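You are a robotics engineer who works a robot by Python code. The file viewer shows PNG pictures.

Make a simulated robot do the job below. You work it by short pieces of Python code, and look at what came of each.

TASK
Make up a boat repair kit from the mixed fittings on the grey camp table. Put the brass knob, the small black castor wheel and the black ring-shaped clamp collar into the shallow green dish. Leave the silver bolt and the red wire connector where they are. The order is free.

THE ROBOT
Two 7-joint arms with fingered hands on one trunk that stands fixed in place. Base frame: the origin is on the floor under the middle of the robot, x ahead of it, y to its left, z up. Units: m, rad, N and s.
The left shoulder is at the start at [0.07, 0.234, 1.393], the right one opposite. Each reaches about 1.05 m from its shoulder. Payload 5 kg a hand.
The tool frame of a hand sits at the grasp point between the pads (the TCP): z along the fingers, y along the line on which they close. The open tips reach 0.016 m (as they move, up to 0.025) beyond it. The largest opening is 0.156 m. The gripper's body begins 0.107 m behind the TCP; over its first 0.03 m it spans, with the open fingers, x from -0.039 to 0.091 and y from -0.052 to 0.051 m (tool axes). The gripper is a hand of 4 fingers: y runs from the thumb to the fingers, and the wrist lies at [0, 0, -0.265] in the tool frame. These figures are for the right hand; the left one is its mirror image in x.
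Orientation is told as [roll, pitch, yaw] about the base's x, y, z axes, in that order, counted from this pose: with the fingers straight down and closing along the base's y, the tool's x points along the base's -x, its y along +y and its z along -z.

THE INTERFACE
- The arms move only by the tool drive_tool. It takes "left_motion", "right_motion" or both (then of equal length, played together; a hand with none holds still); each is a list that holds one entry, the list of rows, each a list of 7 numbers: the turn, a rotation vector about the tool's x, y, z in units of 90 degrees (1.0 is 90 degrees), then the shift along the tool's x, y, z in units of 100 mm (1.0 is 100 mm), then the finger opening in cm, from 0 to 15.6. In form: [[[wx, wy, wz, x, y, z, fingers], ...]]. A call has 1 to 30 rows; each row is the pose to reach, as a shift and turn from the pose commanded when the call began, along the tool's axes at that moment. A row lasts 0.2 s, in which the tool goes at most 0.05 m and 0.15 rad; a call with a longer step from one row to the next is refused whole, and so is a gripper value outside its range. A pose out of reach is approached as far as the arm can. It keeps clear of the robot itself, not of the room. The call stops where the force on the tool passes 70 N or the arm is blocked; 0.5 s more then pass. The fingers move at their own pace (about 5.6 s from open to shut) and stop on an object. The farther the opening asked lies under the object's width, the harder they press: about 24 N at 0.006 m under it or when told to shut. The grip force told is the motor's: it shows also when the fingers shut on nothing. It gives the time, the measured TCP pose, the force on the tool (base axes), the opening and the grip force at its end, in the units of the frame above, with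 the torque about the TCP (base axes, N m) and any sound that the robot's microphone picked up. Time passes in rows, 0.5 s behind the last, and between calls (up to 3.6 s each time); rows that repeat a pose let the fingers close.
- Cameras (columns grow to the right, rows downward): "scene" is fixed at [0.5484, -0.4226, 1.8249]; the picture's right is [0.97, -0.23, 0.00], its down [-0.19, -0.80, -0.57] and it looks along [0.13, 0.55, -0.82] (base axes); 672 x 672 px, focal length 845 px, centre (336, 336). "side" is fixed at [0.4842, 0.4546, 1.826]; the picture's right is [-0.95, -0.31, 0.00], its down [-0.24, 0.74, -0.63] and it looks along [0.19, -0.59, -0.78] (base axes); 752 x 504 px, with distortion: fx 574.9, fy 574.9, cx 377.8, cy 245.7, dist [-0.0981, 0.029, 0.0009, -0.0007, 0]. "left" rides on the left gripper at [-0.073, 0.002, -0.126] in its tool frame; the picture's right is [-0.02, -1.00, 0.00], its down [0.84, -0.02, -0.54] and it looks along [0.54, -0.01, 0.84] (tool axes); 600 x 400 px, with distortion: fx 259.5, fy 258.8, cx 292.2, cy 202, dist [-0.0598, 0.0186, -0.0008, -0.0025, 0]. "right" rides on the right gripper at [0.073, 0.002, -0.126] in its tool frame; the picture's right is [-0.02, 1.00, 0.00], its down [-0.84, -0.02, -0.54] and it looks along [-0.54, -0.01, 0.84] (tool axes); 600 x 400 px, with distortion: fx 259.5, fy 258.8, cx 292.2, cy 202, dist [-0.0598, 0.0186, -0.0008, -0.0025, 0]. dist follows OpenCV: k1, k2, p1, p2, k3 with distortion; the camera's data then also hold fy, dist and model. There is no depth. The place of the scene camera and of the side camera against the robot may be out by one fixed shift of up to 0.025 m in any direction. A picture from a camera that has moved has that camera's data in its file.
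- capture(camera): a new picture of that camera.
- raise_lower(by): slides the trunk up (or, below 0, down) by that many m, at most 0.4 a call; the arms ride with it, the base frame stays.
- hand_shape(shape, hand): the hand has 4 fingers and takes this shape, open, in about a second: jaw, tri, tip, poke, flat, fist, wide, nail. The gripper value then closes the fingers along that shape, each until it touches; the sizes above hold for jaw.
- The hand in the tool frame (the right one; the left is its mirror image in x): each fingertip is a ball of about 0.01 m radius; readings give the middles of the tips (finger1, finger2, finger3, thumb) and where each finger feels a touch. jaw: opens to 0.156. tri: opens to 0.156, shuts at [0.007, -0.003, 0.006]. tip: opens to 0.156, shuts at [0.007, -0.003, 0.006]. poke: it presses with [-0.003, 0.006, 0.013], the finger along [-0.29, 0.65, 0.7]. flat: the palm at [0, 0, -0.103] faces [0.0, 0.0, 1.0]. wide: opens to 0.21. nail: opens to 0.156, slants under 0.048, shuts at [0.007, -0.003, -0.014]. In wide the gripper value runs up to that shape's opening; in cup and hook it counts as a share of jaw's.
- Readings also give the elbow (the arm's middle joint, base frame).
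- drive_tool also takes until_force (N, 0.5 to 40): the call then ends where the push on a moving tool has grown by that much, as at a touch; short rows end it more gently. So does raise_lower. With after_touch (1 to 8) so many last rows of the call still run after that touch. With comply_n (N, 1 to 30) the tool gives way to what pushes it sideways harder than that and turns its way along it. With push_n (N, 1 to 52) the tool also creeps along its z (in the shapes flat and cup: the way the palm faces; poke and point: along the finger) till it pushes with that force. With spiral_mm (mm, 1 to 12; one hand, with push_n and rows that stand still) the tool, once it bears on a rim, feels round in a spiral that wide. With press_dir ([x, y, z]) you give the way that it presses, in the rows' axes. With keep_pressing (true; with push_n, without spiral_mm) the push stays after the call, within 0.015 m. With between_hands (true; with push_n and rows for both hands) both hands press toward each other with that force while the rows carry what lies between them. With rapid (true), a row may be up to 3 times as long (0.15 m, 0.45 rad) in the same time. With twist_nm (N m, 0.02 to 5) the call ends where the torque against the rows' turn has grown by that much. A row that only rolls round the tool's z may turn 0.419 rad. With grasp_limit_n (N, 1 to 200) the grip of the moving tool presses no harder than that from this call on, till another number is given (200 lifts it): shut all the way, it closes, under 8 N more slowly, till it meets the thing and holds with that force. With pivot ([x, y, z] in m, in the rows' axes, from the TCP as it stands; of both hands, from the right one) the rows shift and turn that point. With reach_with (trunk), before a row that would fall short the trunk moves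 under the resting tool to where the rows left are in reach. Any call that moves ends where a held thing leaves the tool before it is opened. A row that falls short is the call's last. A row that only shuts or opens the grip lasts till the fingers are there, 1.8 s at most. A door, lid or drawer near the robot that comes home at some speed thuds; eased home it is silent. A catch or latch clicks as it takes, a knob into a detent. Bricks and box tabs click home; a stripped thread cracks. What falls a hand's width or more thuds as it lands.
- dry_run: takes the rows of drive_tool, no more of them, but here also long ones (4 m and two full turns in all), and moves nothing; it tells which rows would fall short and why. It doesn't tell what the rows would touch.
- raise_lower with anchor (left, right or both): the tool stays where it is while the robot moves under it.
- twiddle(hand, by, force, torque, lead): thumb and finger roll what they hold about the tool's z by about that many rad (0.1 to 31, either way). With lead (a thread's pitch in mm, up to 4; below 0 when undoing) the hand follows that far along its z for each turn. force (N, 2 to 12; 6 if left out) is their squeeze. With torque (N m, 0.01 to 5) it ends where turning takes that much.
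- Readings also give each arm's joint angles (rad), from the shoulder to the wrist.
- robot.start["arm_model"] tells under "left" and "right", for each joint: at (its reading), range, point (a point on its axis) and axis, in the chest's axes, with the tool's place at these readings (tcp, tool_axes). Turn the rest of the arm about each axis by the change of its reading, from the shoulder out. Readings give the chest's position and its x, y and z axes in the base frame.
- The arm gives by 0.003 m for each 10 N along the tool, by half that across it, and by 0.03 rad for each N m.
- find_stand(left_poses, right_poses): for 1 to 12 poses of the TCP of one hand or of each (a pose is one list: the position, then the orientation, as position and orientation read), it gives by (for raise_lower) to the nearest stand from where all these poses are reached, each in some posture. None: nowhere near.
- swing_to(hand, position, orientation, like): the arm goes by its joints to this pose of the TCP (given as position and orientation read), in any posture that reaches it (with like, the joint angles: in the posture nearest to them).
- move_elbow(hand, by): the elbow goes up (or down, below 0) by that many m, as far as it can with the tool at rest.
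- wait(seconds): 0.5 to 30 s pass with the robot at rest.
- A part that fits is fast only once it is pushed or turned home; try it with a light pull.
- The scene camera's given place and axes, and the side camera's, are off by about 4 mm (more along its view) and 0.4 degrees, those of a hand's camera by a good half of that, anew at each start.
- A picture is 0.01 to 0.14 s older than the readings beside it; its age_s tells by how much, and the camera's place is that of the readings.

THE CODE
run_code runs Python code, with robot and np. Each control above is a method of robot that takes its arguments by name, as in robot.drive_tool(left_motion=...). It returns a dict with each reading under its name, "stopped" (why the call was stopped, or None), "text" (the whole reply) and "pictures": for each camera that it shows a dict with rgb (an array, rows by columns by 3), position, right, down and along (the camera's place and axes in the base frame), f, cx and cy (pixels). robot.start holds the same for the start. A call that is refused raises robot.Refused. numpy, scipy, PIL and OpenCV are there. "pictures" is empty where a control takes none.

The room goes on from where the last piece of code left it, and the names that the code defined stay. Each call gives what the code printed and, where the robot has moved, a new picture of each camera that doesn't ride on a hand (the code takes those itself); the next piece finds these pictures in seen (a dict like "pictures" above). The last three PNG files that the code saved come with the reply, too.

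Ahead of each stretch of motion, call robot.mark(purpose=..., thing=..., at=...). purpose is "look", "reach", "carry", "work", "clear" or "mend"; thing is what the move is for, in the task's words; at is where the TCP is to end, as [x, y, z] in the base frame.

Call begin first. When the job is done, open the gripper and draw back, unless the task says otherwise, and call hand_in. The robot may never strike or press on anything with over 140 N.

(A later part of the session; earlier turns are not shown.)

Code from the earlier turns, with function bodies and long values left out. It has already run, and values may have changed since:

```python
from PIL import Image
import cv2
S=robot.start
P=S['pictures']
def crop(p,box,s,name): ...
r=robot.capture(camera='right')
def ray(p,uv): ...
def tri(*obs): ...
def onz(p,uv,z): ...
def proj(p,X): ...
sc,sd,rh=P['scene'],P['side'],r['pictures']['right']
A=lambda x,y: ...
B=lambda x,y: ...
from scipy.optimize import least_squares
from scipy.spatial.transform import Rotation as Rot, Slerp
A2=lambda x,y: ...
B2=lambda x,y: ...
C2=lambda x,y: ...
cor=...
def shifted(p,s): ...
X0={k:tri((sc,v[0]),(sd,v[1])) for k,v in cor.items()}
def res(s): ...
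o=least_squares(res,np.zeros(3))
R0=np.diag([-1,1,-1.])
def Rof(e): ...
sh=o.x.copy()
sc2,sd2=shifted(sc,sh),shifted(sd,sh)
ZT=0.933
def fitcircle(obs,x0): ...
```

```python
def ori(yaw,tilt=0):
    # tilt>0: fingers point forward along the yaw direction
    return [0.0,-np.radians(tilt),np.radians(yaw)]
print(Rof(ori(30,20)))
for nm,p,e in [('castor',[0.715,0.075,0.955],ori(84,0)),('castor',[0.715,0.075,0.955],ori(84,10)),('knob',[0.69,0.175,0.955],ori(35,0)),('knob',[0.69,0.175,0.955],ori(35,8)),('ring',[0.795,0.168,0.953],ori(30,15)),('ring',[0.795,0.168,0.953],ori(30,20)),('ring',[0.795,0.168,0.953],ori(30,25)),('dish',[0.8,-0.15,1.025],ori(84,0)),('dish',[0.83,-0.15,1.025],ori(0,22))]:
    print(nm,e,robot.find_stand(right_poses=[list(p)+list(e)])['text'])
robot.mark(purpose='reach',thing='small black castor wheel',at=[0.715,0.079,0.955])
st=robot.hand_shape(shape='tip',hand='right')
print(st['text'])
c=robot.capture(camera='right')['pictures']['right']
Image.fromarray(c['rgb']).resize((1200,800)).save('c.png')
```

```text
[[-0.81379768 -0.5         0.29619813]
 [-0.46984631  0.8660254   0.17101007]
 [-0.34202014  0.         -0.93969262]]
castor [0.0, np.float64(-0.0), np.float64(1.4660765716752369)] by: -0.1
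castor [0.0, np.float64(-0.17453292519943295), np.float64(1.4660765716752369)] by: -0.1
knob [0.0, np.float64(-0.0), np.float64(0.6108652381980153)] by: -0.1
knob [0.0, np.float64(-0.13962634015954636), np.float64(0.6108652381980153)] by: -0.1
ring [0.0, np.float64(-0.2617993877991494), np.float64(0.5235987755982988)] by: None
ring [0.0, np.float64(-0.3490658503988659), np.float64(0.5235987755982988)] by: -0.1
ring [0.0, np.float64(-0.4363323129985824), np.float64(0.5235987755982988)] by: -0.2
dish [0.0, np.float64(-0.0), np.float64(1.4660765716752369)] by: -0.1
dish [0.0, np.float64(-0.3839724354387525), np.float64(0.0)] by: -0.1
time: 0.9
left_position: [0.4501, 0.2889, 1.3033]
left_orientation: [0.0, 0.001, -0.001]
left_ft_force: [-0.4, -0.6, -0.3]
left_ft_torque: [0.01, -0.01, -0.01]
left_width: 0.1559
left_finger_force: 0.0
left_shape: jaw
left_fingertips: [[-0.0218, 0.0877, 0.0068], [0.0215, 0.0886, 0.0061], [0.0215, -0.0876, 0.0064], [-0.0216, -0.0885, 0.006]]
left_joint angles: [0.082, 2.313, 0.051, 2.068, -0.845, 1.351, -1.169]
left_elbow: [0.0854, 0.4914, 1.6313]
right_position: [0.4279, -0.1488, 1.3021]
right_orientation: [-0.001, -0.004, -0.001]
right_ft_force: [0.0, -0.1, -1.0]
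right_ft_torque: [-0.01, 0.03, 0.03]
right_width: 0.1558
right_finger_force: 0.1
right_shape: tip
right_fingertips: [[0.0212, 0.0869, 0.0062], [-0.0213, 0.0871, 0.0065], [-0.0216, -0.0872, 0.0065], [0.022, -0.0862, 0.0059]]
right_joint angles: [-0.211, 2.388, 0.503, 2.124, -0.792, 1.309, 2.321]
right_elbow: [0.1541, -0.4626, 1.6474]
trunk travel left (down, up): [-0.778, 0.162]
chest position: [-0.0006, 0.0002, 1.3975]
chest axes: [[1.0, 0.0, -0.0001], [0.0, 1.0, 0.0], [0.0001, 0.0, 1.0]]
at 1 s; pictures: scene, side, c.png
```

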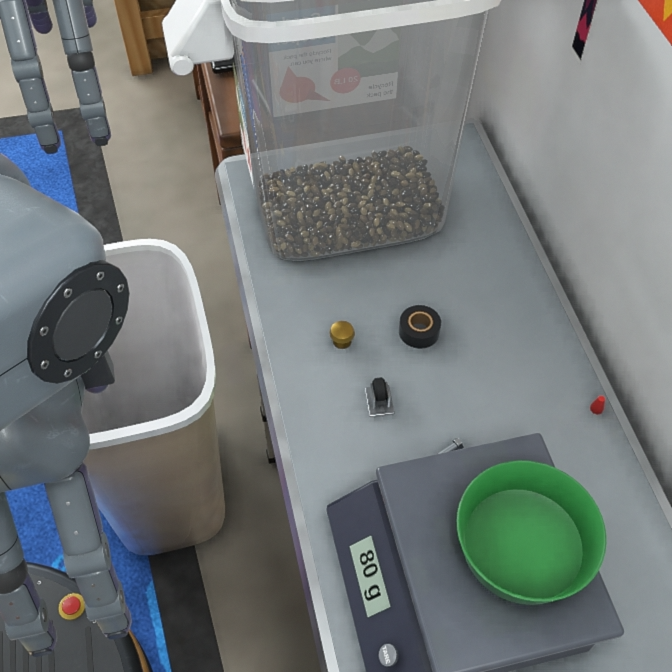

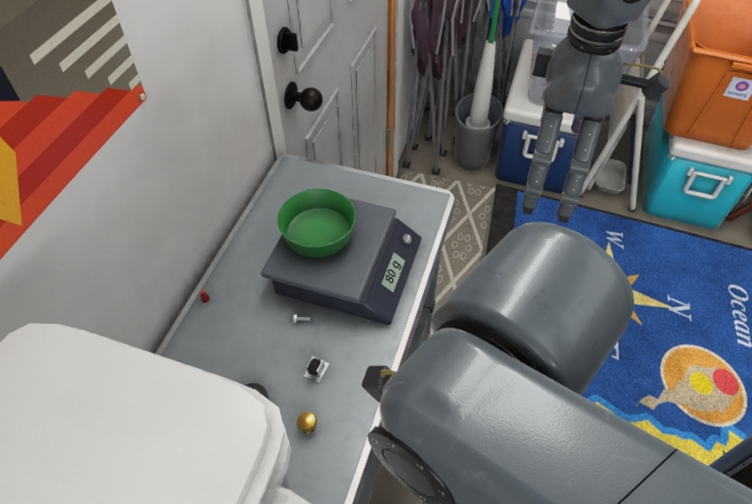

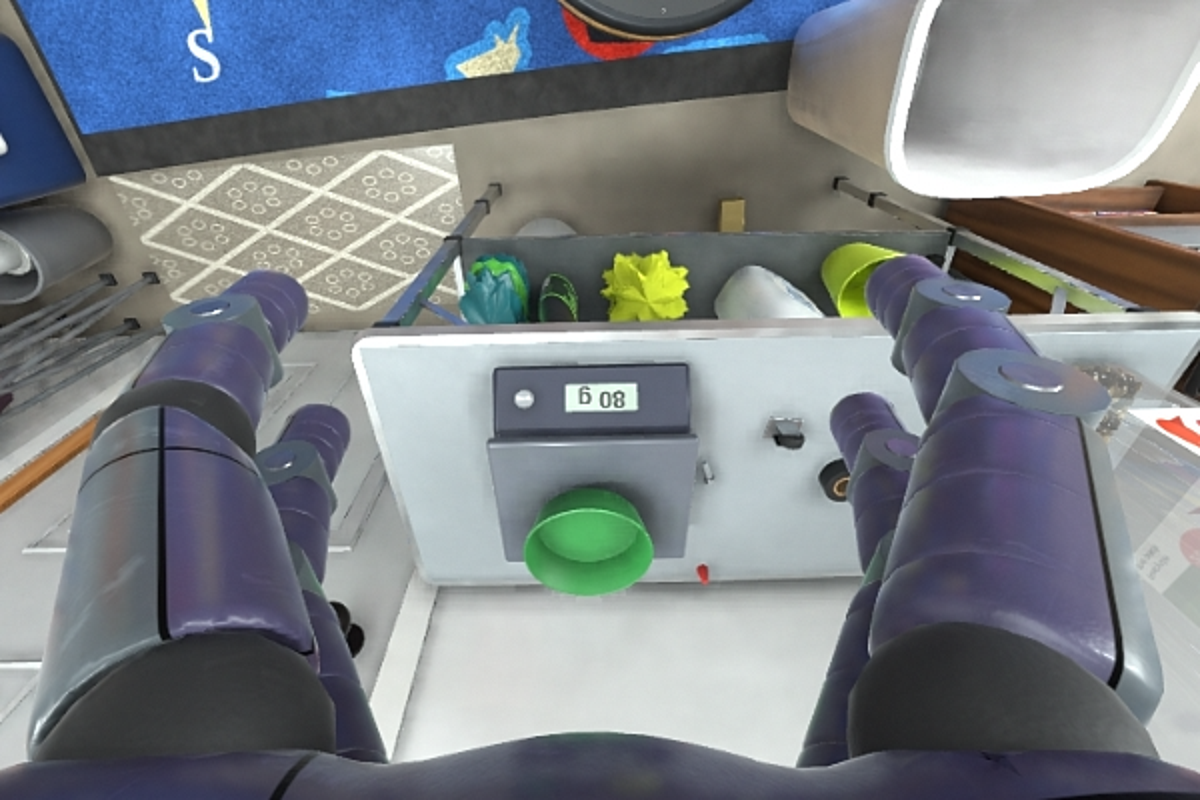

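```python
cmd={'p':np.array(st['right_position']),'R':Rof(st['right_orientation']),'w':15.6}
def rows_for(poses):
    out=[]
    for p,R,w in poses:
        rv=Rot.from_matrix(cmd['R'].T@R).as_rotvec()/(np.pi/2)
        t=cmd['R'].T@(np.array(p)-cmd['p'])/0.1
        out.append([float(a) for a in list(rv)+list(t)+[w]])
    return out
def dry(poses):
    return robot.dry_run(right_motion=[rows_for(poses)])['text']
for nm,p,y,t in [('castor',[0.717,0.1,0.955],84,0),('castor',[0.713,0.057,0.955],84,0),('castor',[0.717,0.1,0.96],84,15),('knob',[0.69,0.175,0.955],35,0),('knob',[0.708,0.187,0.96],35,15),('knob',[0.708,0.187,0.96],35,22),('ring',[0.788,0.165,0.953],30,20),('ring',[0.788,0.165,0.953],30,25),('ring',[0.805,0.175,0.96],30,30),('dish',[0.8,-0.13,1.025],84,0),('dish',[0.84,-0.15,1.03],0,22)]:
    print(nm,p,y,t,dry([(p,Rof(ori(y,t)),6)]))
```

```text
castor [0.717, 0.1, 0.955] 84 0 right hand would fall short: row 1 (row 1: joint 1, 2 at its end (1 is at the shoulder); short by 0.285 m and 0.82 rad; another posture of the arm reaches the last pose; with reach_with the robot looks for a place from which the rows are in reach)
right fingertips at the last pose, as now bent (base frame): [[0.627, 0.088, 0.947], [0.632, 0.132, 0.947], [0.805, 0.114, 0.946], [0.8, 0.07, 0.946]]
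castor [0.713, 0.057, 0.955] 84 0 right hand would fall short: row 1 (row 1: joint 1, 2 at its end (1 is at the shoulder); short by 0.253 m and 0.75 rad; another posture of the arm reaches the last pose; with reach_with the robot looks for a place from which the rows are in reach)
right fingertips at the last pose, as now bent (base frame): [[0.623, 0.045, 0.947], [0.628, 0.089, 0.947], [0.801, 0.071, 0.946], [0.796, 0.027, 0.946]]
castor [0.717, 0.1, 0.96] 84 15 right hand would fall short: row 1 (row 1: joint 1, 2 at its end (1 is at the shoulder); short by 0.24 m and 0.698 rad; another posture of the arm reaches the last pose; with reach_with the robot looks for a place from which the rows are in reach)
right fingertips at the last pose, as now bent (base frame): [[0.627, 0.091, 0.946], [0.632, 0.133, 0.958], [0.805, 0.115, 0.957], [0.801, 0.072, 0.946]]
knob [0.69, 0.175, 0.955] 35 0 right hand would fall short: row 1 (row 1: joint 1, 2 at its end (1 is at the shoulder); short by 0.328 m and 0.367 rad; another posture of the arm reaches the last pose; with reach_with the robot looks for a place from which the rows are in reach)
right fingertips at the last pose, as now bent (base frame): [[0.621, 0.235, 0.947], [0.657, 0.26, 0.947], [0.757, 0.117, 0.947], [0.721, 0.092, 0.947]]
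knob [0.708, 0.187, 0.96] 35 15 right hand would fall short: row 1 (row 1: joint 1, 2 at its end (1 is at the shoulder); short by 0.319 m and 0.384 rad; another posture of the arm reaches the last pose; with reach_with the robot looks for a place from which the rows are in reach)
right fingertips at the last pose, as now bent (base frame): [[0.641, 0.248, 0.946], [0.676, 0.272, 0.958], [0.776, 0.13, 0.957], [0.741, 0.106, 0.946]]
knob [0.708, 0.187, 0.96] 35 22 right hand would fall short: row 1 (row 1: joint 1, 2 at its end (1 is at the shoulder); short by 0.306 m and 0.401 rad; another posture of the arm reaches the last pose; with reach_with the robot looks for a place from which the rows are in reach)
right fingertips at the last pose, as now bent (base frame): [[0.642, 0.249, 0.944], [0.676, 0.272, 0.961], [0.776, 0.13, 0.96], [0.742, 0.106, 0.944]]
ring [0.788, 0.165, 0.953] 30 20 right hand would fall short: row 1 (row 1: joint 1, 2 at its end (1 is at the shoulder); short by 0.341 m and 0.367 rad; another posture of the arm reaches the last pose; with reach_with the robot looks for a place from which the rows are in reach)
right fingertips at the last pose, as now bent (base frame): [[0.727, 0.232, 0.938], [0.763, 0.253, 0.953], [0.85, 0.102, 0.952], [0.814, 0.081, 0.937]]
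ring [0.788, 0.165, 0.953] 30 25 right hand would fall short: row 1 (row 1: joint 1, 2 at its end (1 is at the shoulder); short by 0.332 m and 0.367 rad; another posture of the arm reaches the last pose; with reach_with the robot looks for a place from which the rows are in reach)
right fingertips at the last pose, as now bent (base frame): [[0.729, 0.233, 0.936], [0.763, 0.253, 0.955], [0.85, 0.102, 0.954], [0.815, 0.082, 0.936]]
ring [0.805, 0.175, 0.96] 30 30 right hand would fall short: row 1 (row 1: joint 1, 2 at its end (1 is at the shoulder); short by 0.338 m and 0.419 rad; another posture of the arm reaches the last pose; with reach_with the robot looks for a place from which the rows are in reach)
right fingertips at the last pose, as now bent (base frame): [[0.747, 0.243, 0.942], [0.78, 0.262, 0.963], [0.867, 0.112, 0.963], [0.834, 0.093, 0.941]]
dish [0.8, -0.13, 1.025] 84 0 right hand would fall short: row 1 (row 1: joint 1, 2 at its end (1 is at the shoulder); short by 0.162 m and 0.506 rad; another posture of the arm reaches the last pose; with reach_with the robot looks for a place from which the rows are in reach)
right fingertips at the last pose, as now bent (base frame): [[0.71, -0.142, 1.016], [0.715, -0.098, 1.016], [0.888, -0.116, 1.016], [0.883, -0.16, 1.016]]
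dish [0.84, -0.15, 1.03] 0 22 right hand would fall short: row 1 (row 1: joint 1, 2 at its end (1 is at the shoulder); short by 0.118 m and 0.087 rad; another posture of the arm reaches the last pose; with reach_with the robot looks for a place from which the rows are in reach)
right fingertips at the last pose, as now bent (base frame): [[0.821, -0.062, 1.013], [0.862, -0.062, 1.03], [0.862, -0.236, 1.03], [0.821, -0.236, 1.013]]
at 1 s; pictures: scene, side
```

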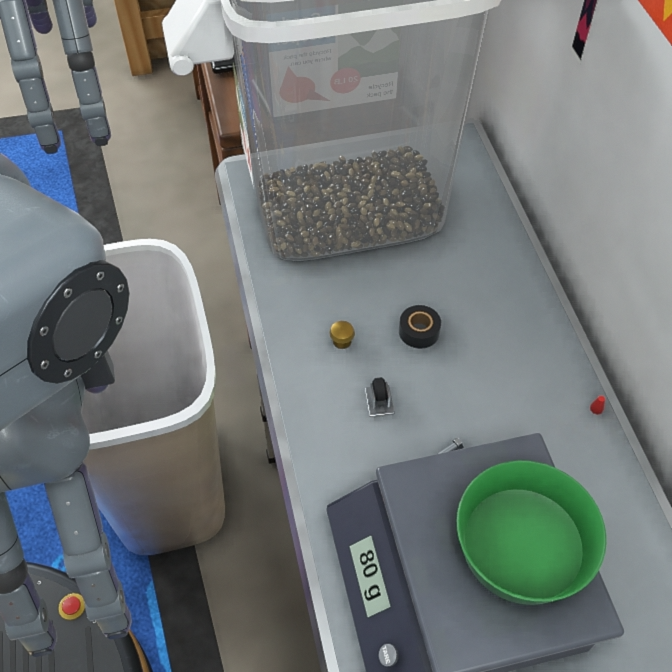

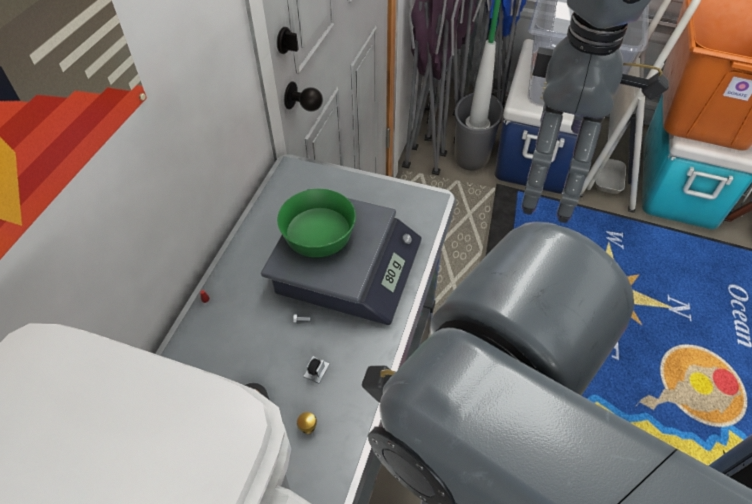

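```python
AM=S['arm_model']
def fk(h,q,cz=1.3975):
    m=AM[h];R=np.eye(3);t=np.zeros(3);pts=[]
    for i in range(7):
        a=np.array(m['axis'][i]);a=a/np.linalg.norm(a);p=np.array(m['point'][i])
        pts.append(R@p+t)
        Ri=Rot.from_rotvec(a*(q[i]-m['at'][i])).as_matrix()
        t=t+R@(p-Ri@p);R=R@Ri
    c=np.array([-0.0006,0,cz])
    return R@np.array(m['tcp'])+t+c,R@np.array(m['tool_axes']).T,np.array(pts)+c
def ik(h,p,R,q0,cz=1.3975,wq=0.01,marg=0.05):
    lo,hi=np.array(AM[h]['range']).T
    def f(q):
        a,b,_=fk(h,q,cz)
        return np.concatenate([(a-p)*10,Rot.from_matrix(b@R.T).as_rotvec()*3,wq*(q-q0)])
    s=least_squares(f,np.clip(q0,lo+marg+1e-3,hi-marg-1e-3),bounds=(lo+marg,hi-marg))
    return s.x,np.linalg.norm(s.fun[:3])/10,np.linalg.norm(s.fun[3:6])/3
q_now=np.array(st['right_joint angles'])
print(fk('right',q_now))
rng=np.random.default_rng(0)
lo,hi=np.array(AM['right']['range']).T
np.set_printoptions(precision=3,suppress=True,linewidth=160)
for nm,p,y,t in [('castor',[0.715,0.08,0.955],84,0),('ring',[0.788,0.165,0.953],30,22),('pre',[0.69,0.04,1.07],84,0)]:
    print(nm)
    for k in range(14):
        q,e1,e2=ik('right',np.array(p),Rof(ori(y,t)),rng.uniform(lo,hi),wq=0.003)
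        if e1<0.002 and e2<0.01: print(q,fk('right',q)[2][3])
```

```text
(array([ 0.42700365, -0.14732744,  1.29740909]), array([[-9.99998582e-01,  2.09979507e-04,  2.93076280e-03],
       [ 2.12375248e-04,  1.00000080e+00,  1.00402592e-03],
       [-2.93103460e-03,  1.00176526e-03, -9.99996866e-01]]), array([[ 0.0693    , -0.157     ,  1.3929    ],
       [ 0.0693    , -0.2336    ,  1.3929    ],
       [ 0.0853867 , -0.30573008,  1.46807001],
       [ 0.15323607, -0.46252799,  1.64806536],
       [ 0.26918733, -0.38653035,  1.63570714],
       [ 0.42620449, -0.14761376,  1.56200822],
       [ 0.42636669, -0.14757503,  1.50700838]]))
castor
[ 1.652 -0.134 -2.516  0.706 -0.708  1.086  0.676] [ 0.416 -0.168  1.395]
[ 0.911 -0.15  -0.869  0.943  0.58  -1.684 -2.257] [ 0.354 -0.156  1.199]
[ 1.464 -0.024 -1.96   0.65  -1.322  1.255  0.76 ] [ 0.417 -0.195  1.343]
ring
[ 1.118 -0.072 -1.379  0.913  0.9   -1.121 -1.076] [ 0.385 -0.176  1.246]
[ 0.853 -0.31  -0.716  0.8    0.273 -1.261 -1.361] [ 0.333 -0.106  1.196]
[ 1.584 -0.213 -2.516  0.61  -0.757  0.716  1.672] [ 0.409 -0.14   1.371]
[ 0.945 -0.216 -0.552  0.679 -2.812  1.216  1.557] [ 0.361 -0.142  1.217]
pre
[ 1.453  0.235 -1.516  1.021 -1.682  1.534  0.89 ] [ 0.416 -0.284  1.354]
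[ 1.604  0.258 -1.746  1.385  1.634 -1.414 -1.917] [ 0.417 -0.292  1.399]
[ 1.654  0.212 -1.877  1.024 -1.348  1.369  0.882] [ 0.419 -0.277  1.412]
at 1 s; pictures: none, as the robot has not moved
```

```python
for q4 in [0.1,0.2,0.3,0.4,0.5,0.6,0.7,0.8,1.0]:
    out=[]
    for q5 in [-0.7,-1.2,-1.6]:
        pts=fk('right',[1.5,0,-2,q4,q5,1,1])[2];out.append(np.linalg.norm(pts[5]-pts[1]))
    print(q4,np.array(out))
qref=np.array([1.65,0.21,-1.88,1.02,-1.35,1.37,0.88])
for cz in [1.402,1.30]:
  for nm,p,y,ts in [('castor',[0.717,0.1,0.955],84,[0,8]),('knob',[0.708,0.187,0.96],35,[0,5,10,15]),('ring',[0.788,0.165,0.955],30,[14,17,20,23]),('ring',[0.805,0.175,0.96],30,[20,23,26]),('dish',[0.81,-0.15,1.025],0,[0])]:
    for t in ts:
        q,e1,e2=ik('right',np.array(p),Rof(ori(y,t)),qref,cz)
        print(cz,nm,t,q,round(e1,4),round(e2,4))
qp,_,_=ik('right',np.array([0.68,0.03,1.10]),Rof(ori(80,0)),qref)
print(qp)
for s in np.linspace(0,1,11):
    a,b,pts=fk('right',q_now+(qp-q_now)*s);print(a,b[:,2],pts[3],pts[5])
```

```text
0.1 [0.777 0.776 0.776]
0.2 [0.776 0.774 0.774]
0.3 [0.772 0.77  0.769]
0.4 [0.767 0.763 0.762]
0.5 [0.759 0.755 0.754]
0.6 [0.75  0.745 0.744]
0.7 [0.739 0.733 0.732]
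0.8 [0.726 0.719 0.718]
1.0 [0.695 0.687 0.685]
1.402 castor 0 [ 1.425 -0.095 -1.918  0.545 -1.358  1.275  0.739] 0.0 0.0
1.402 castor 8 [ 1.419  0.038 -1.867  0.705 -1.329  1.165  0.735] 0.0 0.0
1.402 knob 0 [ 1.276 -0.351 -1.275  0.243 -2.021  1.376  1.553] 0.0067 0.0191
1.402 knob 5 [ 1.402 -0.268 -1.927  0.412 -1.354  1.211  1.641] 0.0 0.0
1.402 knob 10 [ 1.443 -0.155 -1.932  0.633 -1.399  1.096  1.752] 0.0 0.0
1.402 knob 15 [ 1.466 -0.074 -1.935  0.788 -1.463  0.993  1.843] 0.0 0.0
1.402 ring 14 [ 1.368 -0.351 -2.415  0.14  -0.804  1.035  1.503] 0.0023 0.006
1.402 ring 17 [ 1.365 -0.239 -1.912  0.316 -1.367  0.995  1.611] 0.0 0.0
1.402 ring 20 [ 1.393 -0.158 -1.92   0.474 -1.409  0.922  1.7  ] 0.0 0.0
1.402 ring 23 [ 1.41  -0.101 -1.927  0.585 -1.455  0.856  1.772] 0.0 0.0
1.402 ring 20 [ 1.337 -0.309 -1.901  0.179 -1.345  0.957  1.539] 0.0 0.0001
1.402 ring 23 [ 1.375 -0.2   -1.913  0.392 -1.398  0.879  1.658] 0.0 0.0
1.402 ring 26 [ 1.395 -0.136 -1.922  0.517 -1.448  0.81   1.74 ] 0.0 0.0
1.402 dish 0 [ 1.523  0.243 -1.915  0.516 -1.281  1.358  1.821] 0.0 0.0
1.3 castor 0 [ 1.582 -0.022 -1.875  0.698 -1.328  1.386  0.8  ] 0.0 0.0
1.3 castor 8 [ 1.566  0.101 -1.826  0.835 -1.302  1.278  0.799] 0.0 0.0
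1.3 knob 0 [ 1.529 -0.326 -1.888  0.322 -1.294  1.438  1.596] 0.0 0.0
1.3 knob 5 [ 1.577 -0.185 -1.886  0.593 -1.315  1.315  1.716] 0.0 0.0
1.3 knob 10 [ 1.604 -0.091 -1.885  0.769 -1.357  1.206  1.802] 0.0 0.0
1.3 knob 15 [ 1.621 -0.016 -1.883  0.909 -1.416  1.107  1.879] 0.0 0.0
1.3 ring 14 [ 1.526 -0.204 -1.879  0.404 -1.33   1.171  1.648] 0.0 0.0
1.3 ring 17 [ 1.548 -0.129 -1.881  0.549 -1.362  1.099  1.72 ] 0.0 0.0
1.3 ring 20 [ 1.563 -0.071 -1.883  0.659 -1.399  1.033  1.782] 0.0 0.0
1.3 ring 23 [ 1.573 -0.023 -1.885  0.751 -1.442  0.971  1.839] 0.0 0.0
1.3 ring 20 [ 1.536 -0.164 -1.876  0.481 -1.36   1.057  1.691] 0.0 0.0
1.3 ring 23 [ 1.552 -0.102 -1.879  0.601 -1.4    0.989  1.758] 0.0 0.0
1.3 ring 26 [ 1.563 -0.051 -1.881  0.698 -1.445  0.925  1.82 ] 0.0 0.0
1.3 dish 0 [ 1.667  0.283 -1.904  0.593 -1.264  1.48   1.851] 0.0 0.0
[ 1.703  0.263 -1.866  1.103 -1.337  1.399  0.975]
[ 0.427 -0.147  1.297] [ 0.003  0.001 -1.   ] [ 0.153 -0.463  1.648] [ 0.426 -0.148  1.562]
[ 0.484 -0.231  1.335] [ 0.119  0.159 -0.98 ] [ 0.105 -0.518  1.599] [ 0.452 -0.273  1.595]
[ 0.518 -0.304  1.34 ] [ 0.205  0.309 -0.929] [ 0.078 -0.558  1.532] [ 0.464 -0.386  1.585]
[ 0.545 -0.346  1.311] [ 0.244  0.449 -0.859] [ 0.079 -0.581  1.457] [ 0.48  -0.465  1.538]
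[ 0.575 -0.343  1.262] [ 0.227  0.571 -0.789] [ 0.108 -0.584  1.387] [ 0.515 -0.494  1.471]
[ 0.606 -0.294  1.211] [ 0.154  0.659 -0.736] [ 0.159 -0.57   1.333] [ 0.565 -0.468  1.406]
[ 0.631 -0.212  1.17 ] [ 0.041  0.689 -0.724] [ 0.225 -0.537  1.303] [ 0.62  -0.394  1.361]
[ 0.644 -0.118  1.139] [-0.078  0.641 -0.764] [ 0.293 -0.49   1.301] [ 0.664 -0.288  1.341]
[ 0.646 -0.037  1.115] [-0.152  0.502 -0.851] [ 0.354 -0.432  1.326] [ 0.687 -0.17   1.34 ]
[0.653 0.014 1.098] [-0.135  0.279 -0.951] [ 0.396 -0.366  1.372] [ 0.689 -0.059  1.35 ]
[0.68 0.03 1.1 ] [-0. -0. -1.] [ 0.415 -0.295  1.429] [0.68  0.03  1.365]
at 1 s; pictures: none, as the robot has not moved
```

```python
pp=np.array([0.70,0.07,1.12]);ee=ori(30,18)
qp,e1,e2=ik('right',pp,Rof(ee),np.array([1.6,0.3,-1.8,1.2,-1.4,1.1,1.8]),1.402)
print(qp,e1,e2)
for s in np.linspace(0,1,11):
    a,b,pts=fk('right',q_now+(qp-q_now)*s,1.402);print(a,b[:,2],pts[3],pts[5])
q=qp
for s in np.linspace(0,1,5):
    q,e1,e2=ik('right',pp+(np.array([0.79,0.166,0.957])-pp)*s,Rof(ori(30,19)),q,1.402);print(q,round(e1,4),fk('right',q,1.402)[2][3:6].ravel())
```

```text
[ 1.727  0.353 -1.833  1.315 -1.509  1.123  2.015] 1.2863745107915336e-06 6.046004283158775e-06
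[ 0.427 -0.147  1.302] [ 0.003  0.001 -1.   ] [ 0.153 -0.463  1.653] [ 0.426 -0.148  1.567]
[ 0.485 -0.225  1.336] [ 0.142  0.146 -0.979] [ 0.104 -0.516  1.606] [ 0.447 -0.264  1.595]
[ 0.522 -0.294  1.341] [ 0.251  0.278 -0.927] [ 0.077 -0.555  1.542] [ 0.455 -0.368  1.587]
[ 0.553 -0.333  1.318] [ 0.315  0.399 -0.861] [ 0.075 -0.579  1.47 ] [ 0.469 -0.438  1.546]
[ 0.586 -0.329  1.277] [ 0.329  0.507 -0.797] [ 0.101 -0.585  1.403] [ 0.499 -0.463  1.488]
[ 0.621 -0.281  1.234] [ 0.295  0.591 -0.751] [ 0.15  -0.574  1.35 ] [ 0.543 -0.438  1.433]
[ 0.651 -0.201  1.198] [ 0.226  0.634 -0.739] [ 0.213 -0.547  1.32 ] [ 0.591 -0.368  1.394]
[ 0.667 -0.105  1.172] [ 0.15   0.618 -0.772] [ 0.28  -0.505  1.317] [ 0.628 -0.269  1.376]
[ 0.672 -0.018  1.149] [ 0.108  0.53  -0.841] [ 0.34  -0.452  1.341] [ 0.644 -0.158  1.372]
[0.678 0.044 1.129] [ 0.14   0.369 -0.919] [ 0.385 -0.391  1.385] [ 0.641 -0.054  1.372]
[0.7  0.07 1.12] [ 0.268  0.155 -0.951] [ 0.407 -0.325  1.442] [0.629 0.029 1.372]
[ 1.729  0.363 -1.835  1.333 -1.521  1.105  2.028] 0.0 [ 0.406 -0.329  1.443  0.512 -0.24   1.427  0.625  0.027  1.37 ]
[ 1.656  0.259 -1.848  1.183 -1.53   1.061  1.99 ] 0.0 [ 0.417 -0.293  1.418  0.525 -0.209  1.396  0.648  0.051  1.329]
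[ 1.575  0.145 -1.855  1.002 -1.529  1.022  1.93 ] 0.0 [ 0.422 -0.253  1.39   0.535 -0.176  1.363  0.67   0.075  1.289]
[ 1.483  0.01  -1.853  0.768 -1.515  0.99   1.836] 0.0 [ 0.419 -0.206  1.358  0.537 -0.139  1.327  0.693  0.099  1.248]
[ 1.364 -0.187 -1.831  0.405 -1.479  0.967  1.663] 0.0 [ 0.4   -0.137  1.32   0.526 -0.089  1.287  0.715  0.123  1.207]
at 1 s; pictures: none, as the robot has not moved
```

```python
def show(st):
    for k,v in st.items():
        if k in('text','pictures','chest axes') or k.startswith('left_') and k!='left_position': continue
        print(k,v)
def hand(name='c.png'):
    c=robot.capture(camera='right')['pictures']['right']
    Image.fromarray(c['rgb']).resize((1200,800),Image.BICUBIC).save(name);return c
robot.mark(purpose='reach',thing='black ring-shaped clamp collar',at=[0.70,0.07,1.12])
st=robot.swing_to(hand='right',position=[float(a) for a in pp],orientation=[float(a) for a in ee],like=[float(a) for a in qp])
show(st)
cmd={'p':pp.copy(),'R':Rof(ee),'w':15.6}
h1=hand()
```

```text
stopped None
time 7.7
left_position [0.4503, 0.289, 1.3033]
right_position [0.7007, 0.0705, 1.12]
right_orientation [-0.002, -0.315, 0.522]
right_ft_force [0.4, 0.9, -1.0]
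right_ft_torque [0.0, -0.01, -0.06]
right_width 0.1558
right_finger_force 0.1
right_shape tip
right_fingertips [[0.0212, 0.0869, 0.0062], [-0.0213, 0.0871, 0.0065], [-0.0216, -0.0872, 0.0065], [0.022, -0.0862, 0.0059]]
right_joint angles [1.712, 0.356, -1.808, 1.318, -1.531, 1.14, 2.021]
right_elbow [0.4074, -0.326, 1.4329]
trunk travel left (down, up) [-0.778, 0.162]
chest position [-0.0004, 0.0003, 1.3975]
at 8 s; pictures: scene, side, c.png
```

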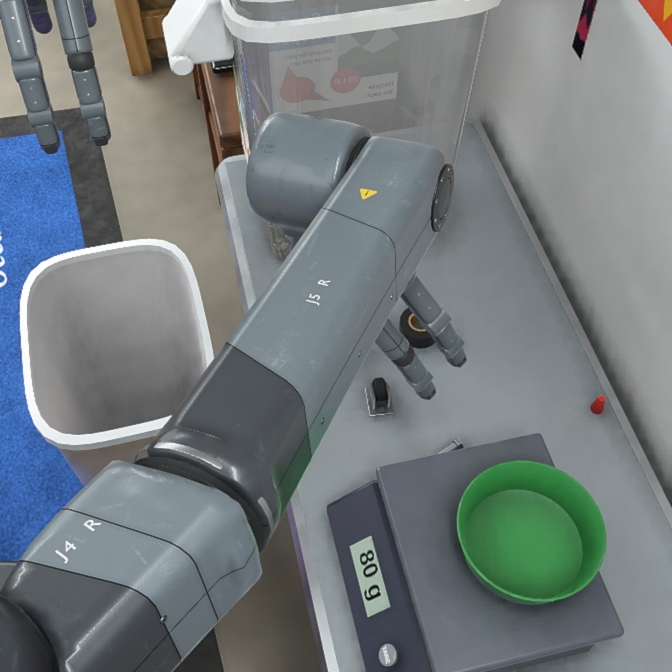

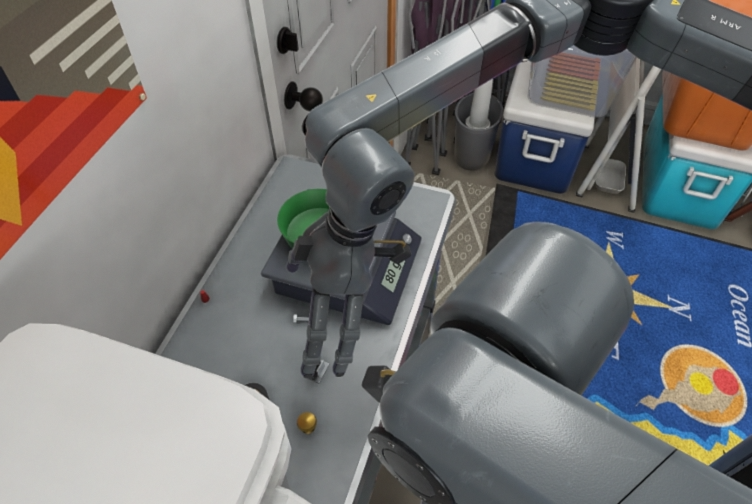

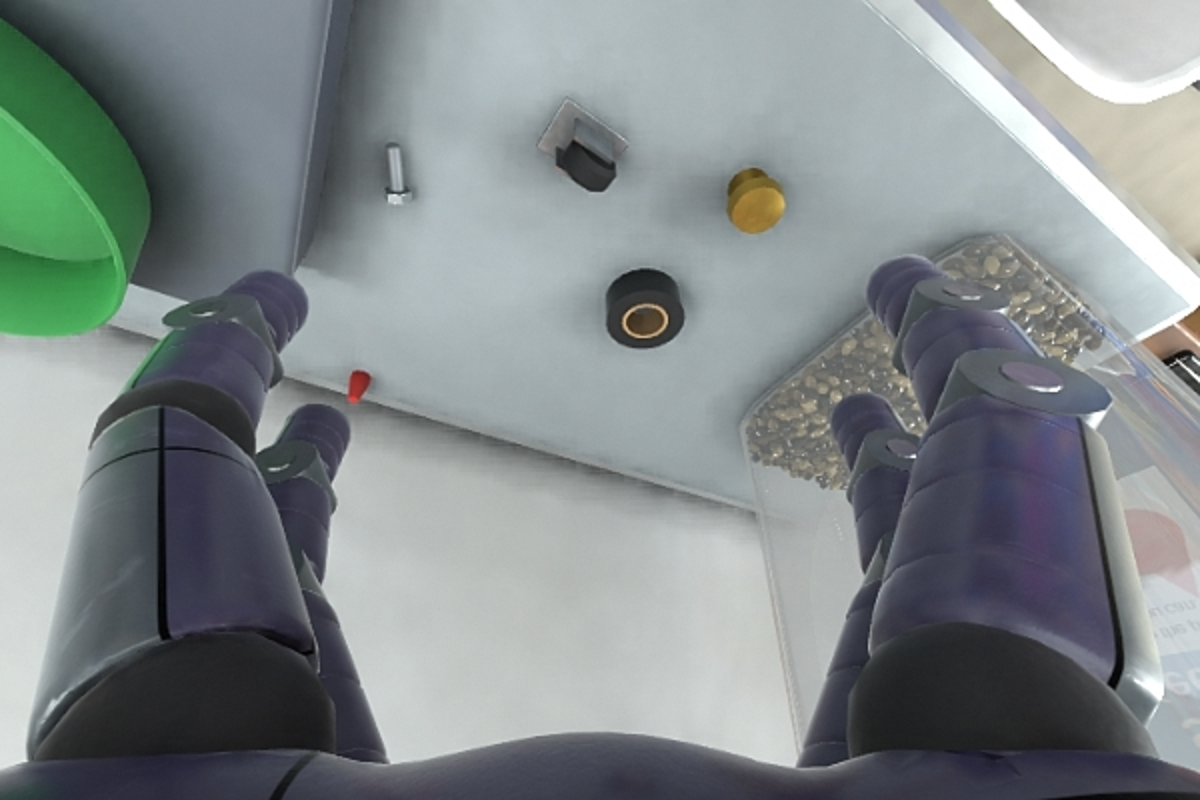

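```python
crop(h1,(250,35,410,190),7,'a.png')
for k in ['c1','c2','c3','bolt','red']:
    print(k,X0[k][0]+sh,(proj(h1,X0[k][0]+sh)+.5-[250,35])*7,(proj(h1,X0[k][0]+sh)+.5)*2)
```

```text
c1 [0.698 0.061 0.935] [[238.553  98.147]] [[568.158  98.042]]
c2 [0.728 0.058 0.937] [[132.079 271.621]] [[537.737 147.606]]
c3 [0.702 0.1   0.935] [[453.173 252.021]] [[629.478 142.006]]
bolt [ 0.787 -0.     0.941] [[-345.58   441.723]] [[401.263 196.207]]
red [0.965 0.01  0.94 ] [[-482.909 1096.613]] [[362.026 383.318]]
at 8 s; pictures: a.png
```

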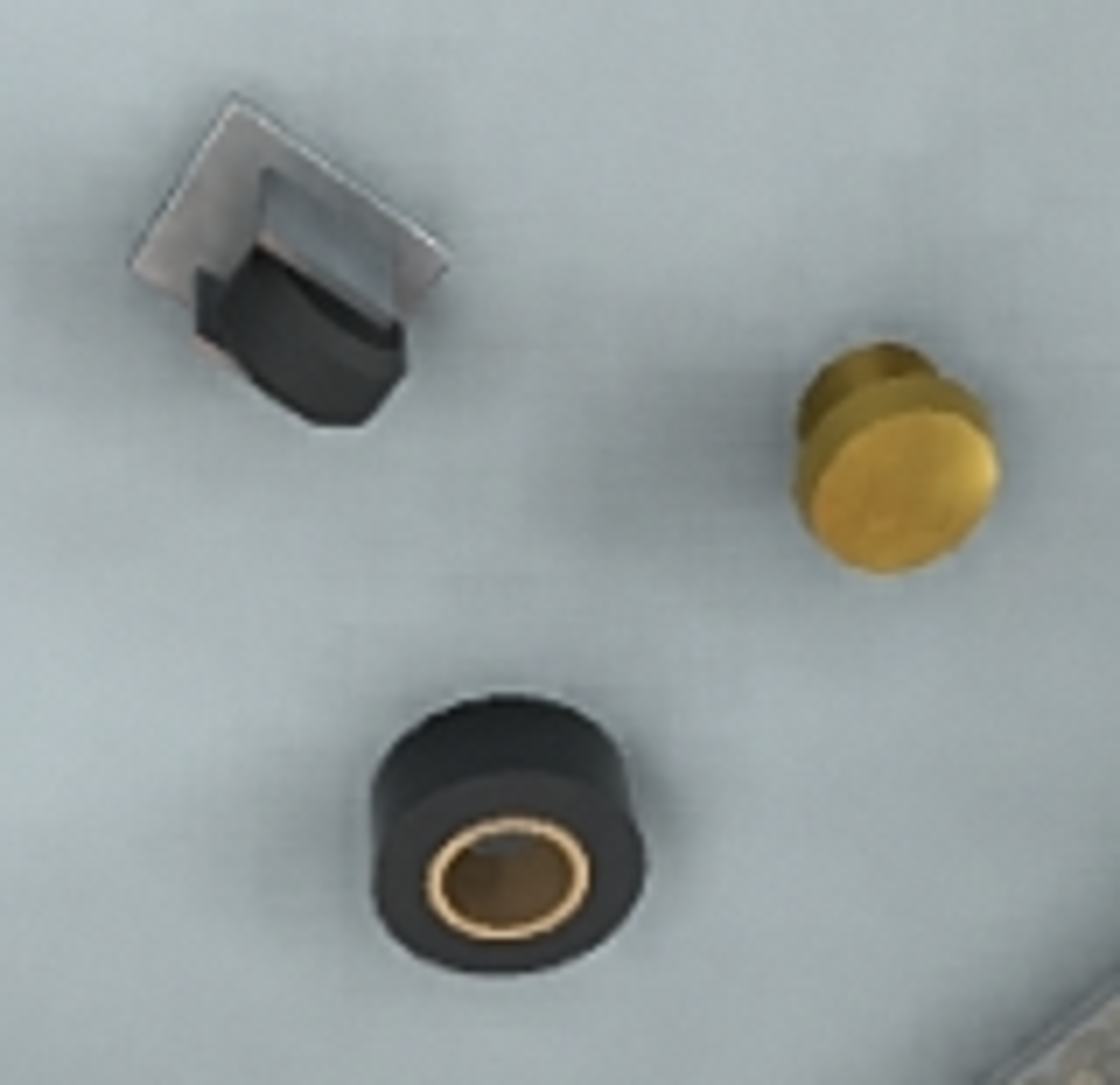

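```python
np.set_printoptions(precision=4,suppress=True,linewidth=160)
H1=lambda x,y:(250+x/7-.5,35+y/7-.5)
print('ring',tri((sc2,A(603,207)),(h1,H1(508,878))))
print('knob',tri((sc2,A(211,250)),(sd2,B(522,783)),(h1,H1(902,490))))
print('ringtop',fitcircle([(sc2,[A(*u) for u in [(499,207),(706,207),(603,293),(603,124)]]),(h1,[H1(*u) for u in [(372,885),(646,870),(505,974),(510,772)]])],[0.788,0.165,0.955,0.026]))
print('ring base front',onz(h1,H1(505,694),ZT))
def smooth(s): return s*s*(3-2*s)
def ease(s): return 0.5*s+0.5*smooth(s)
def line(p,R,w,n,w_at_once=True):
    sl=Slerp([0,1],Rot.from_matrix([cmd['R'],R]))
    return [(cmd['p']+(np.array(p)-cmd['p'])*ease(s),sl(ease(s)).as_matrix(),w if w_at_once else cmd['w']+(w-cmd['w'])*s) for s in np.arange(1,n+1)/n]
def drive(poses,**kw):
    global st
    st=robot.drive_tool(right_motion=[rows_for(poses)],**kw)
    if st['stopped'] is None:
        cmd.update(p=np.array(poses[-1][0],float),R=poses[-1][1],w=poses[-1][2])
    else:
        cmd.update(p=np.array(st['right_position']),R=Rof(st['right_orientation']),w=poses[-1][2])
    show(st)
    print('tips',tips())
    return st
def tips(): return np.array(st['right_position'])+np.array(st['right_fingertips'])@Rof(st['right_orientation']).T
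tgt=[0.782,0.160,1.005]
ps=line(tgt,Rof(ori(30,21)),7.0,13)
d=dry(ps);print(d)
if 'short' not in d:
    robot.mark(purpose='reach',thing='black ring-shaped clamp collar',at=tgt)
    drive(ps)
    h2=hand()
```

```text
ring (array([0.7872, 0.1629, 0.9606]), [0.0, 0.0])
knob (array([0.6913, 0.1744, 0.9579]), [0.0017, 0.0012, 0.0005])
ringtop (array([0.7872, 0.163 , 0.9606, 0.0256]), np.float64(0.0007))
ring base front [0.7685 0.1526 0.933 ]
every row is in reach
right fingertips at the last pose, as now bent (base frame): [[0.723, 0.226, 0.992], [0.758, 0.247, 1.007], [0.845, 0.096, 1.007], [0.81, 0.075, 0.992]]
stopped None
time 11.3
left_position [0.4502, 0.2893, 1.3032]
right_position [0.7824, 0.1601, 1.0053]
right_orientation [-0.001, -0.361, 0.524]
right_ft_force [-1.4, 0.2, -0.2]
right_ft_torque [0.04, 0.03, 0.02]
right_width 0.0698
right_finger_force 0.1
right_shape tip
right_fingertips [[0.0219, 0.0439, 0.0056], [-0.023, 0.0443, 0.0065], [-0.0221, -0.0445, 0.0057], [0.0218, -0.0449, 0.0056]]
right_joint angles [1.461, -0.045, -1.81, 0.681, -1.543, 0.986, 1.808]
right_elbow [0.4139, -0.1895, 1.3475]
right joints allow a turn about the tool's z of [1.222, -4.712]
trunk travel left (down, up) [-0.778, 0.162]
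chest position [-0.0005, 0.0006, 1.3975]
tips [[0.7444 0.1889 0.9923]
 [0.7809 0.2104 1.0073]
 [0.8243 0.1329 1.0078]
 [0.7889 0.112  0.9924]]
at 11 s; pictures: scene, side, c.png
```

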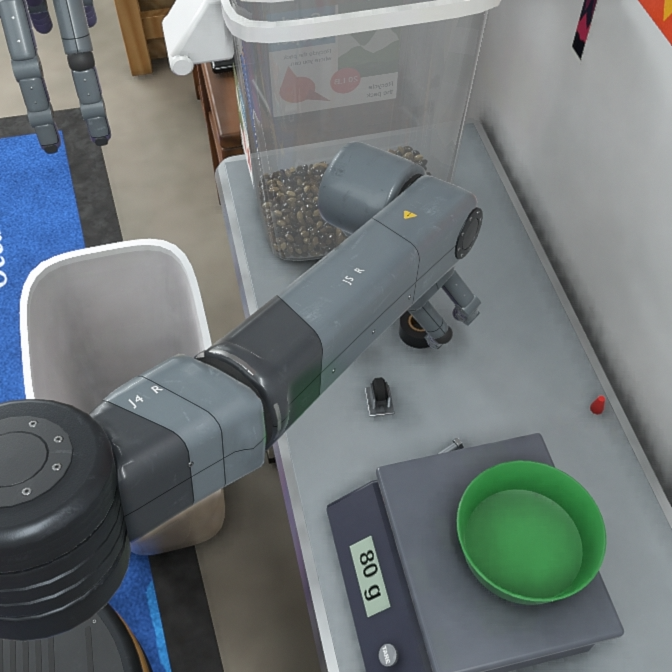

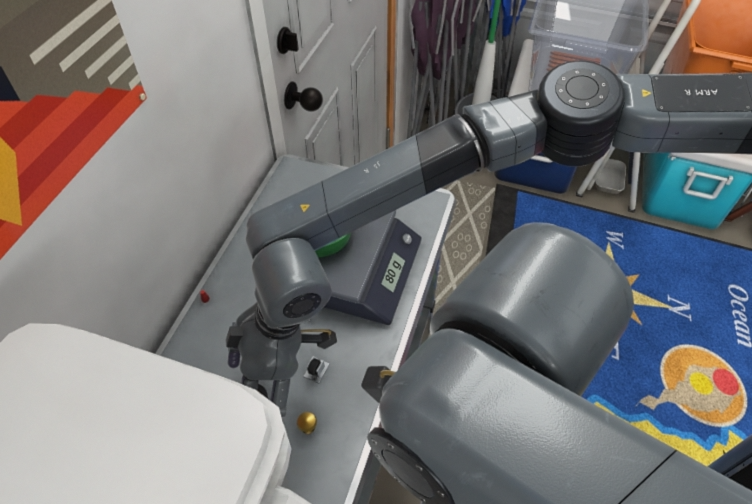

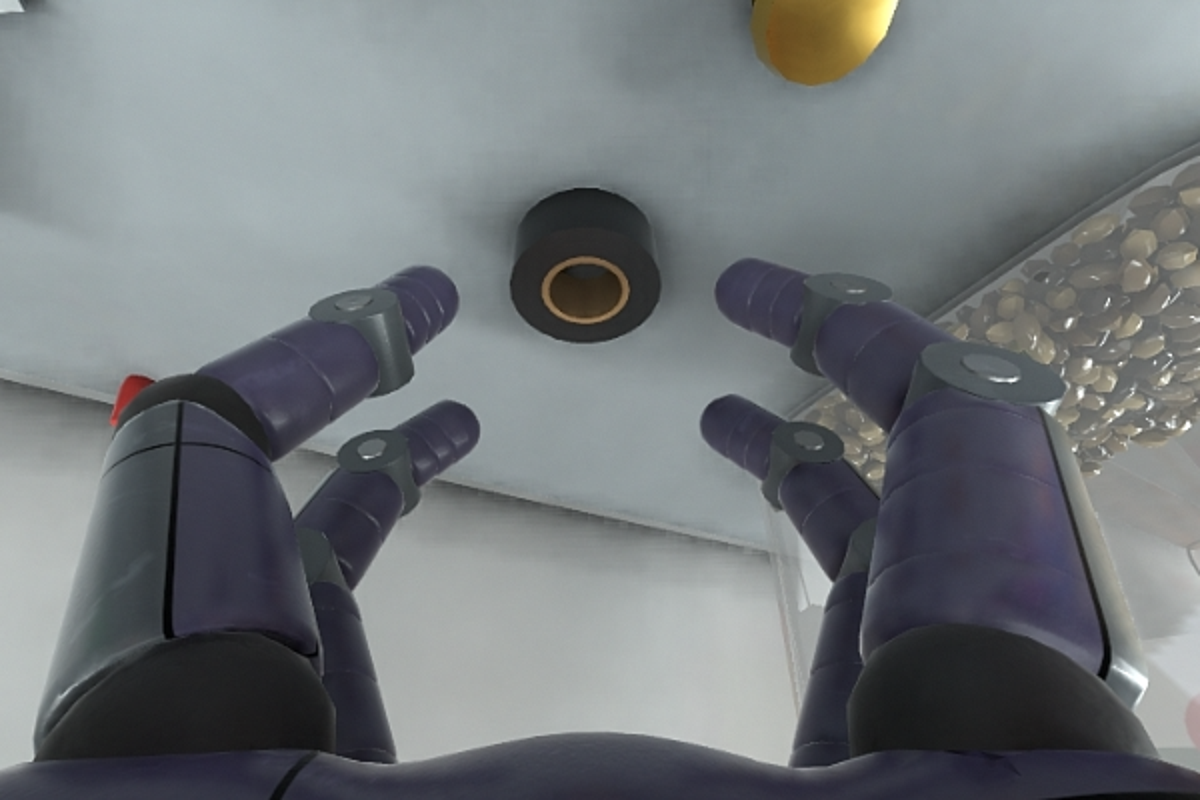

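```python
H=lambda x,y:(x/2-.5,y/2-.5)
def ontoolx(c,s,uv,x):
    R=Rof(s['right_orientation']);p=np.array(s['right_position'])
    o,d=ray(c,uv);o=R.T@(o-p);d=R.T@d
    return o+d*(x-o[0])/d[0]
for nm,a,b in [('dist+',(848,288),(808,439)),('dist-',(354,302),(372,446))]:
    for hw in [0.01,0.012,0.014]:
        print(nm,hw,ontoolx(h2,st,H(*a),0.022+hw),ontoolx(h2,st,H(*b),-0.022+hw))
print('mid',ontoolx(h2,st,H(990,368),0.036))
print('open dist',ontoolx(rh,S,H(962,292),0.034),'mid',ontoolx(rh,S,H(1030,375),0.036))
print('tipproj',(proj(h2,tips())+.5)*2)
print('ring',tri((h1,H1(508,878)),(h2,H(586,290)),(sc2,A(603,207))))
print('ringtop',fitcircle([(sc2,[A(*u) for u in [(499,207),(706,207),(603,293),(603,124)]]),(h2,[H(*u) for u in [(510,287),(661,287),(586,343),(586,227)]])],[0.788,0.165,0.955,0.026]))
for z in [0.933,0.935,0.937]: 
    b=onz(h2,H(586,187),z);b1=onz(h1,H1(505,694),z);b2=onz(sc2,A(600,341),z);print(z,[np.hypot(*(q[:2]-[0.7872,0.163])) for q in (b,b1,b2)])
crop(seen['scene'],(390,260,500,370),8,'a.png')
crop(seen['side'],(200,280,360,440),6,'b.png')
```

```text
dist+ 0.01 [ 0.032   0.0591 -0.0161] [-0.012   0.0603 -0.0132]
dist+ 0.012 [ 0.034   0.0563 -0.0213] [-0.01    0.0589 -0.0158]
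dist+ 0.014 [ 0.036   0.0535 -0.0266] [-0.008   0.0575 -0.0185]
dist- 0.01 [ 0.032 -0.05  -0.018] [-0.012  -0.059  -0.0124]
dist- 0.012 [ 0.034  -0.0475 -0.0232] [-0.01   -0.0576 -0.015 ]
dist- 0.014 [ 0.036  -0.045  -0.0283] [-0.008  -0.0561 -0.0177]
mid [ 0.036   0.0607 -0.0599]
open dist [ 0.034   0.0812 -0.0242] mid [ 0.036   0.0666 -0.0624]
tipproj [[748.3713 296.0637]
 [728.3663 430.5806]
 [445.2885 435.5388]
 [415.7352 303.9451]]
ring (array([0.7874, 0.1632, 0.9604]), [0.0001, 0.0003, 0.0002])
ringtop (array([0.7872, 0.1629, 0.9613, 0.0257]), np.float64(0.0009))
0.933 [np.float64(0.02124382263153224), np.float64(0.02139742975219224), np.float64(0.021791053209975902)]
0.935 [np.float64(0.022407588000496644), np.float64(0.022797587591672976), np.float64(0.023190515302597314)]
0.937 [np.float64(0.02366030430911658), np.float64(0.024337008854828503), np.float64(0.024473046398027384)]
at 11 s; pictures: a.png, b.png
```

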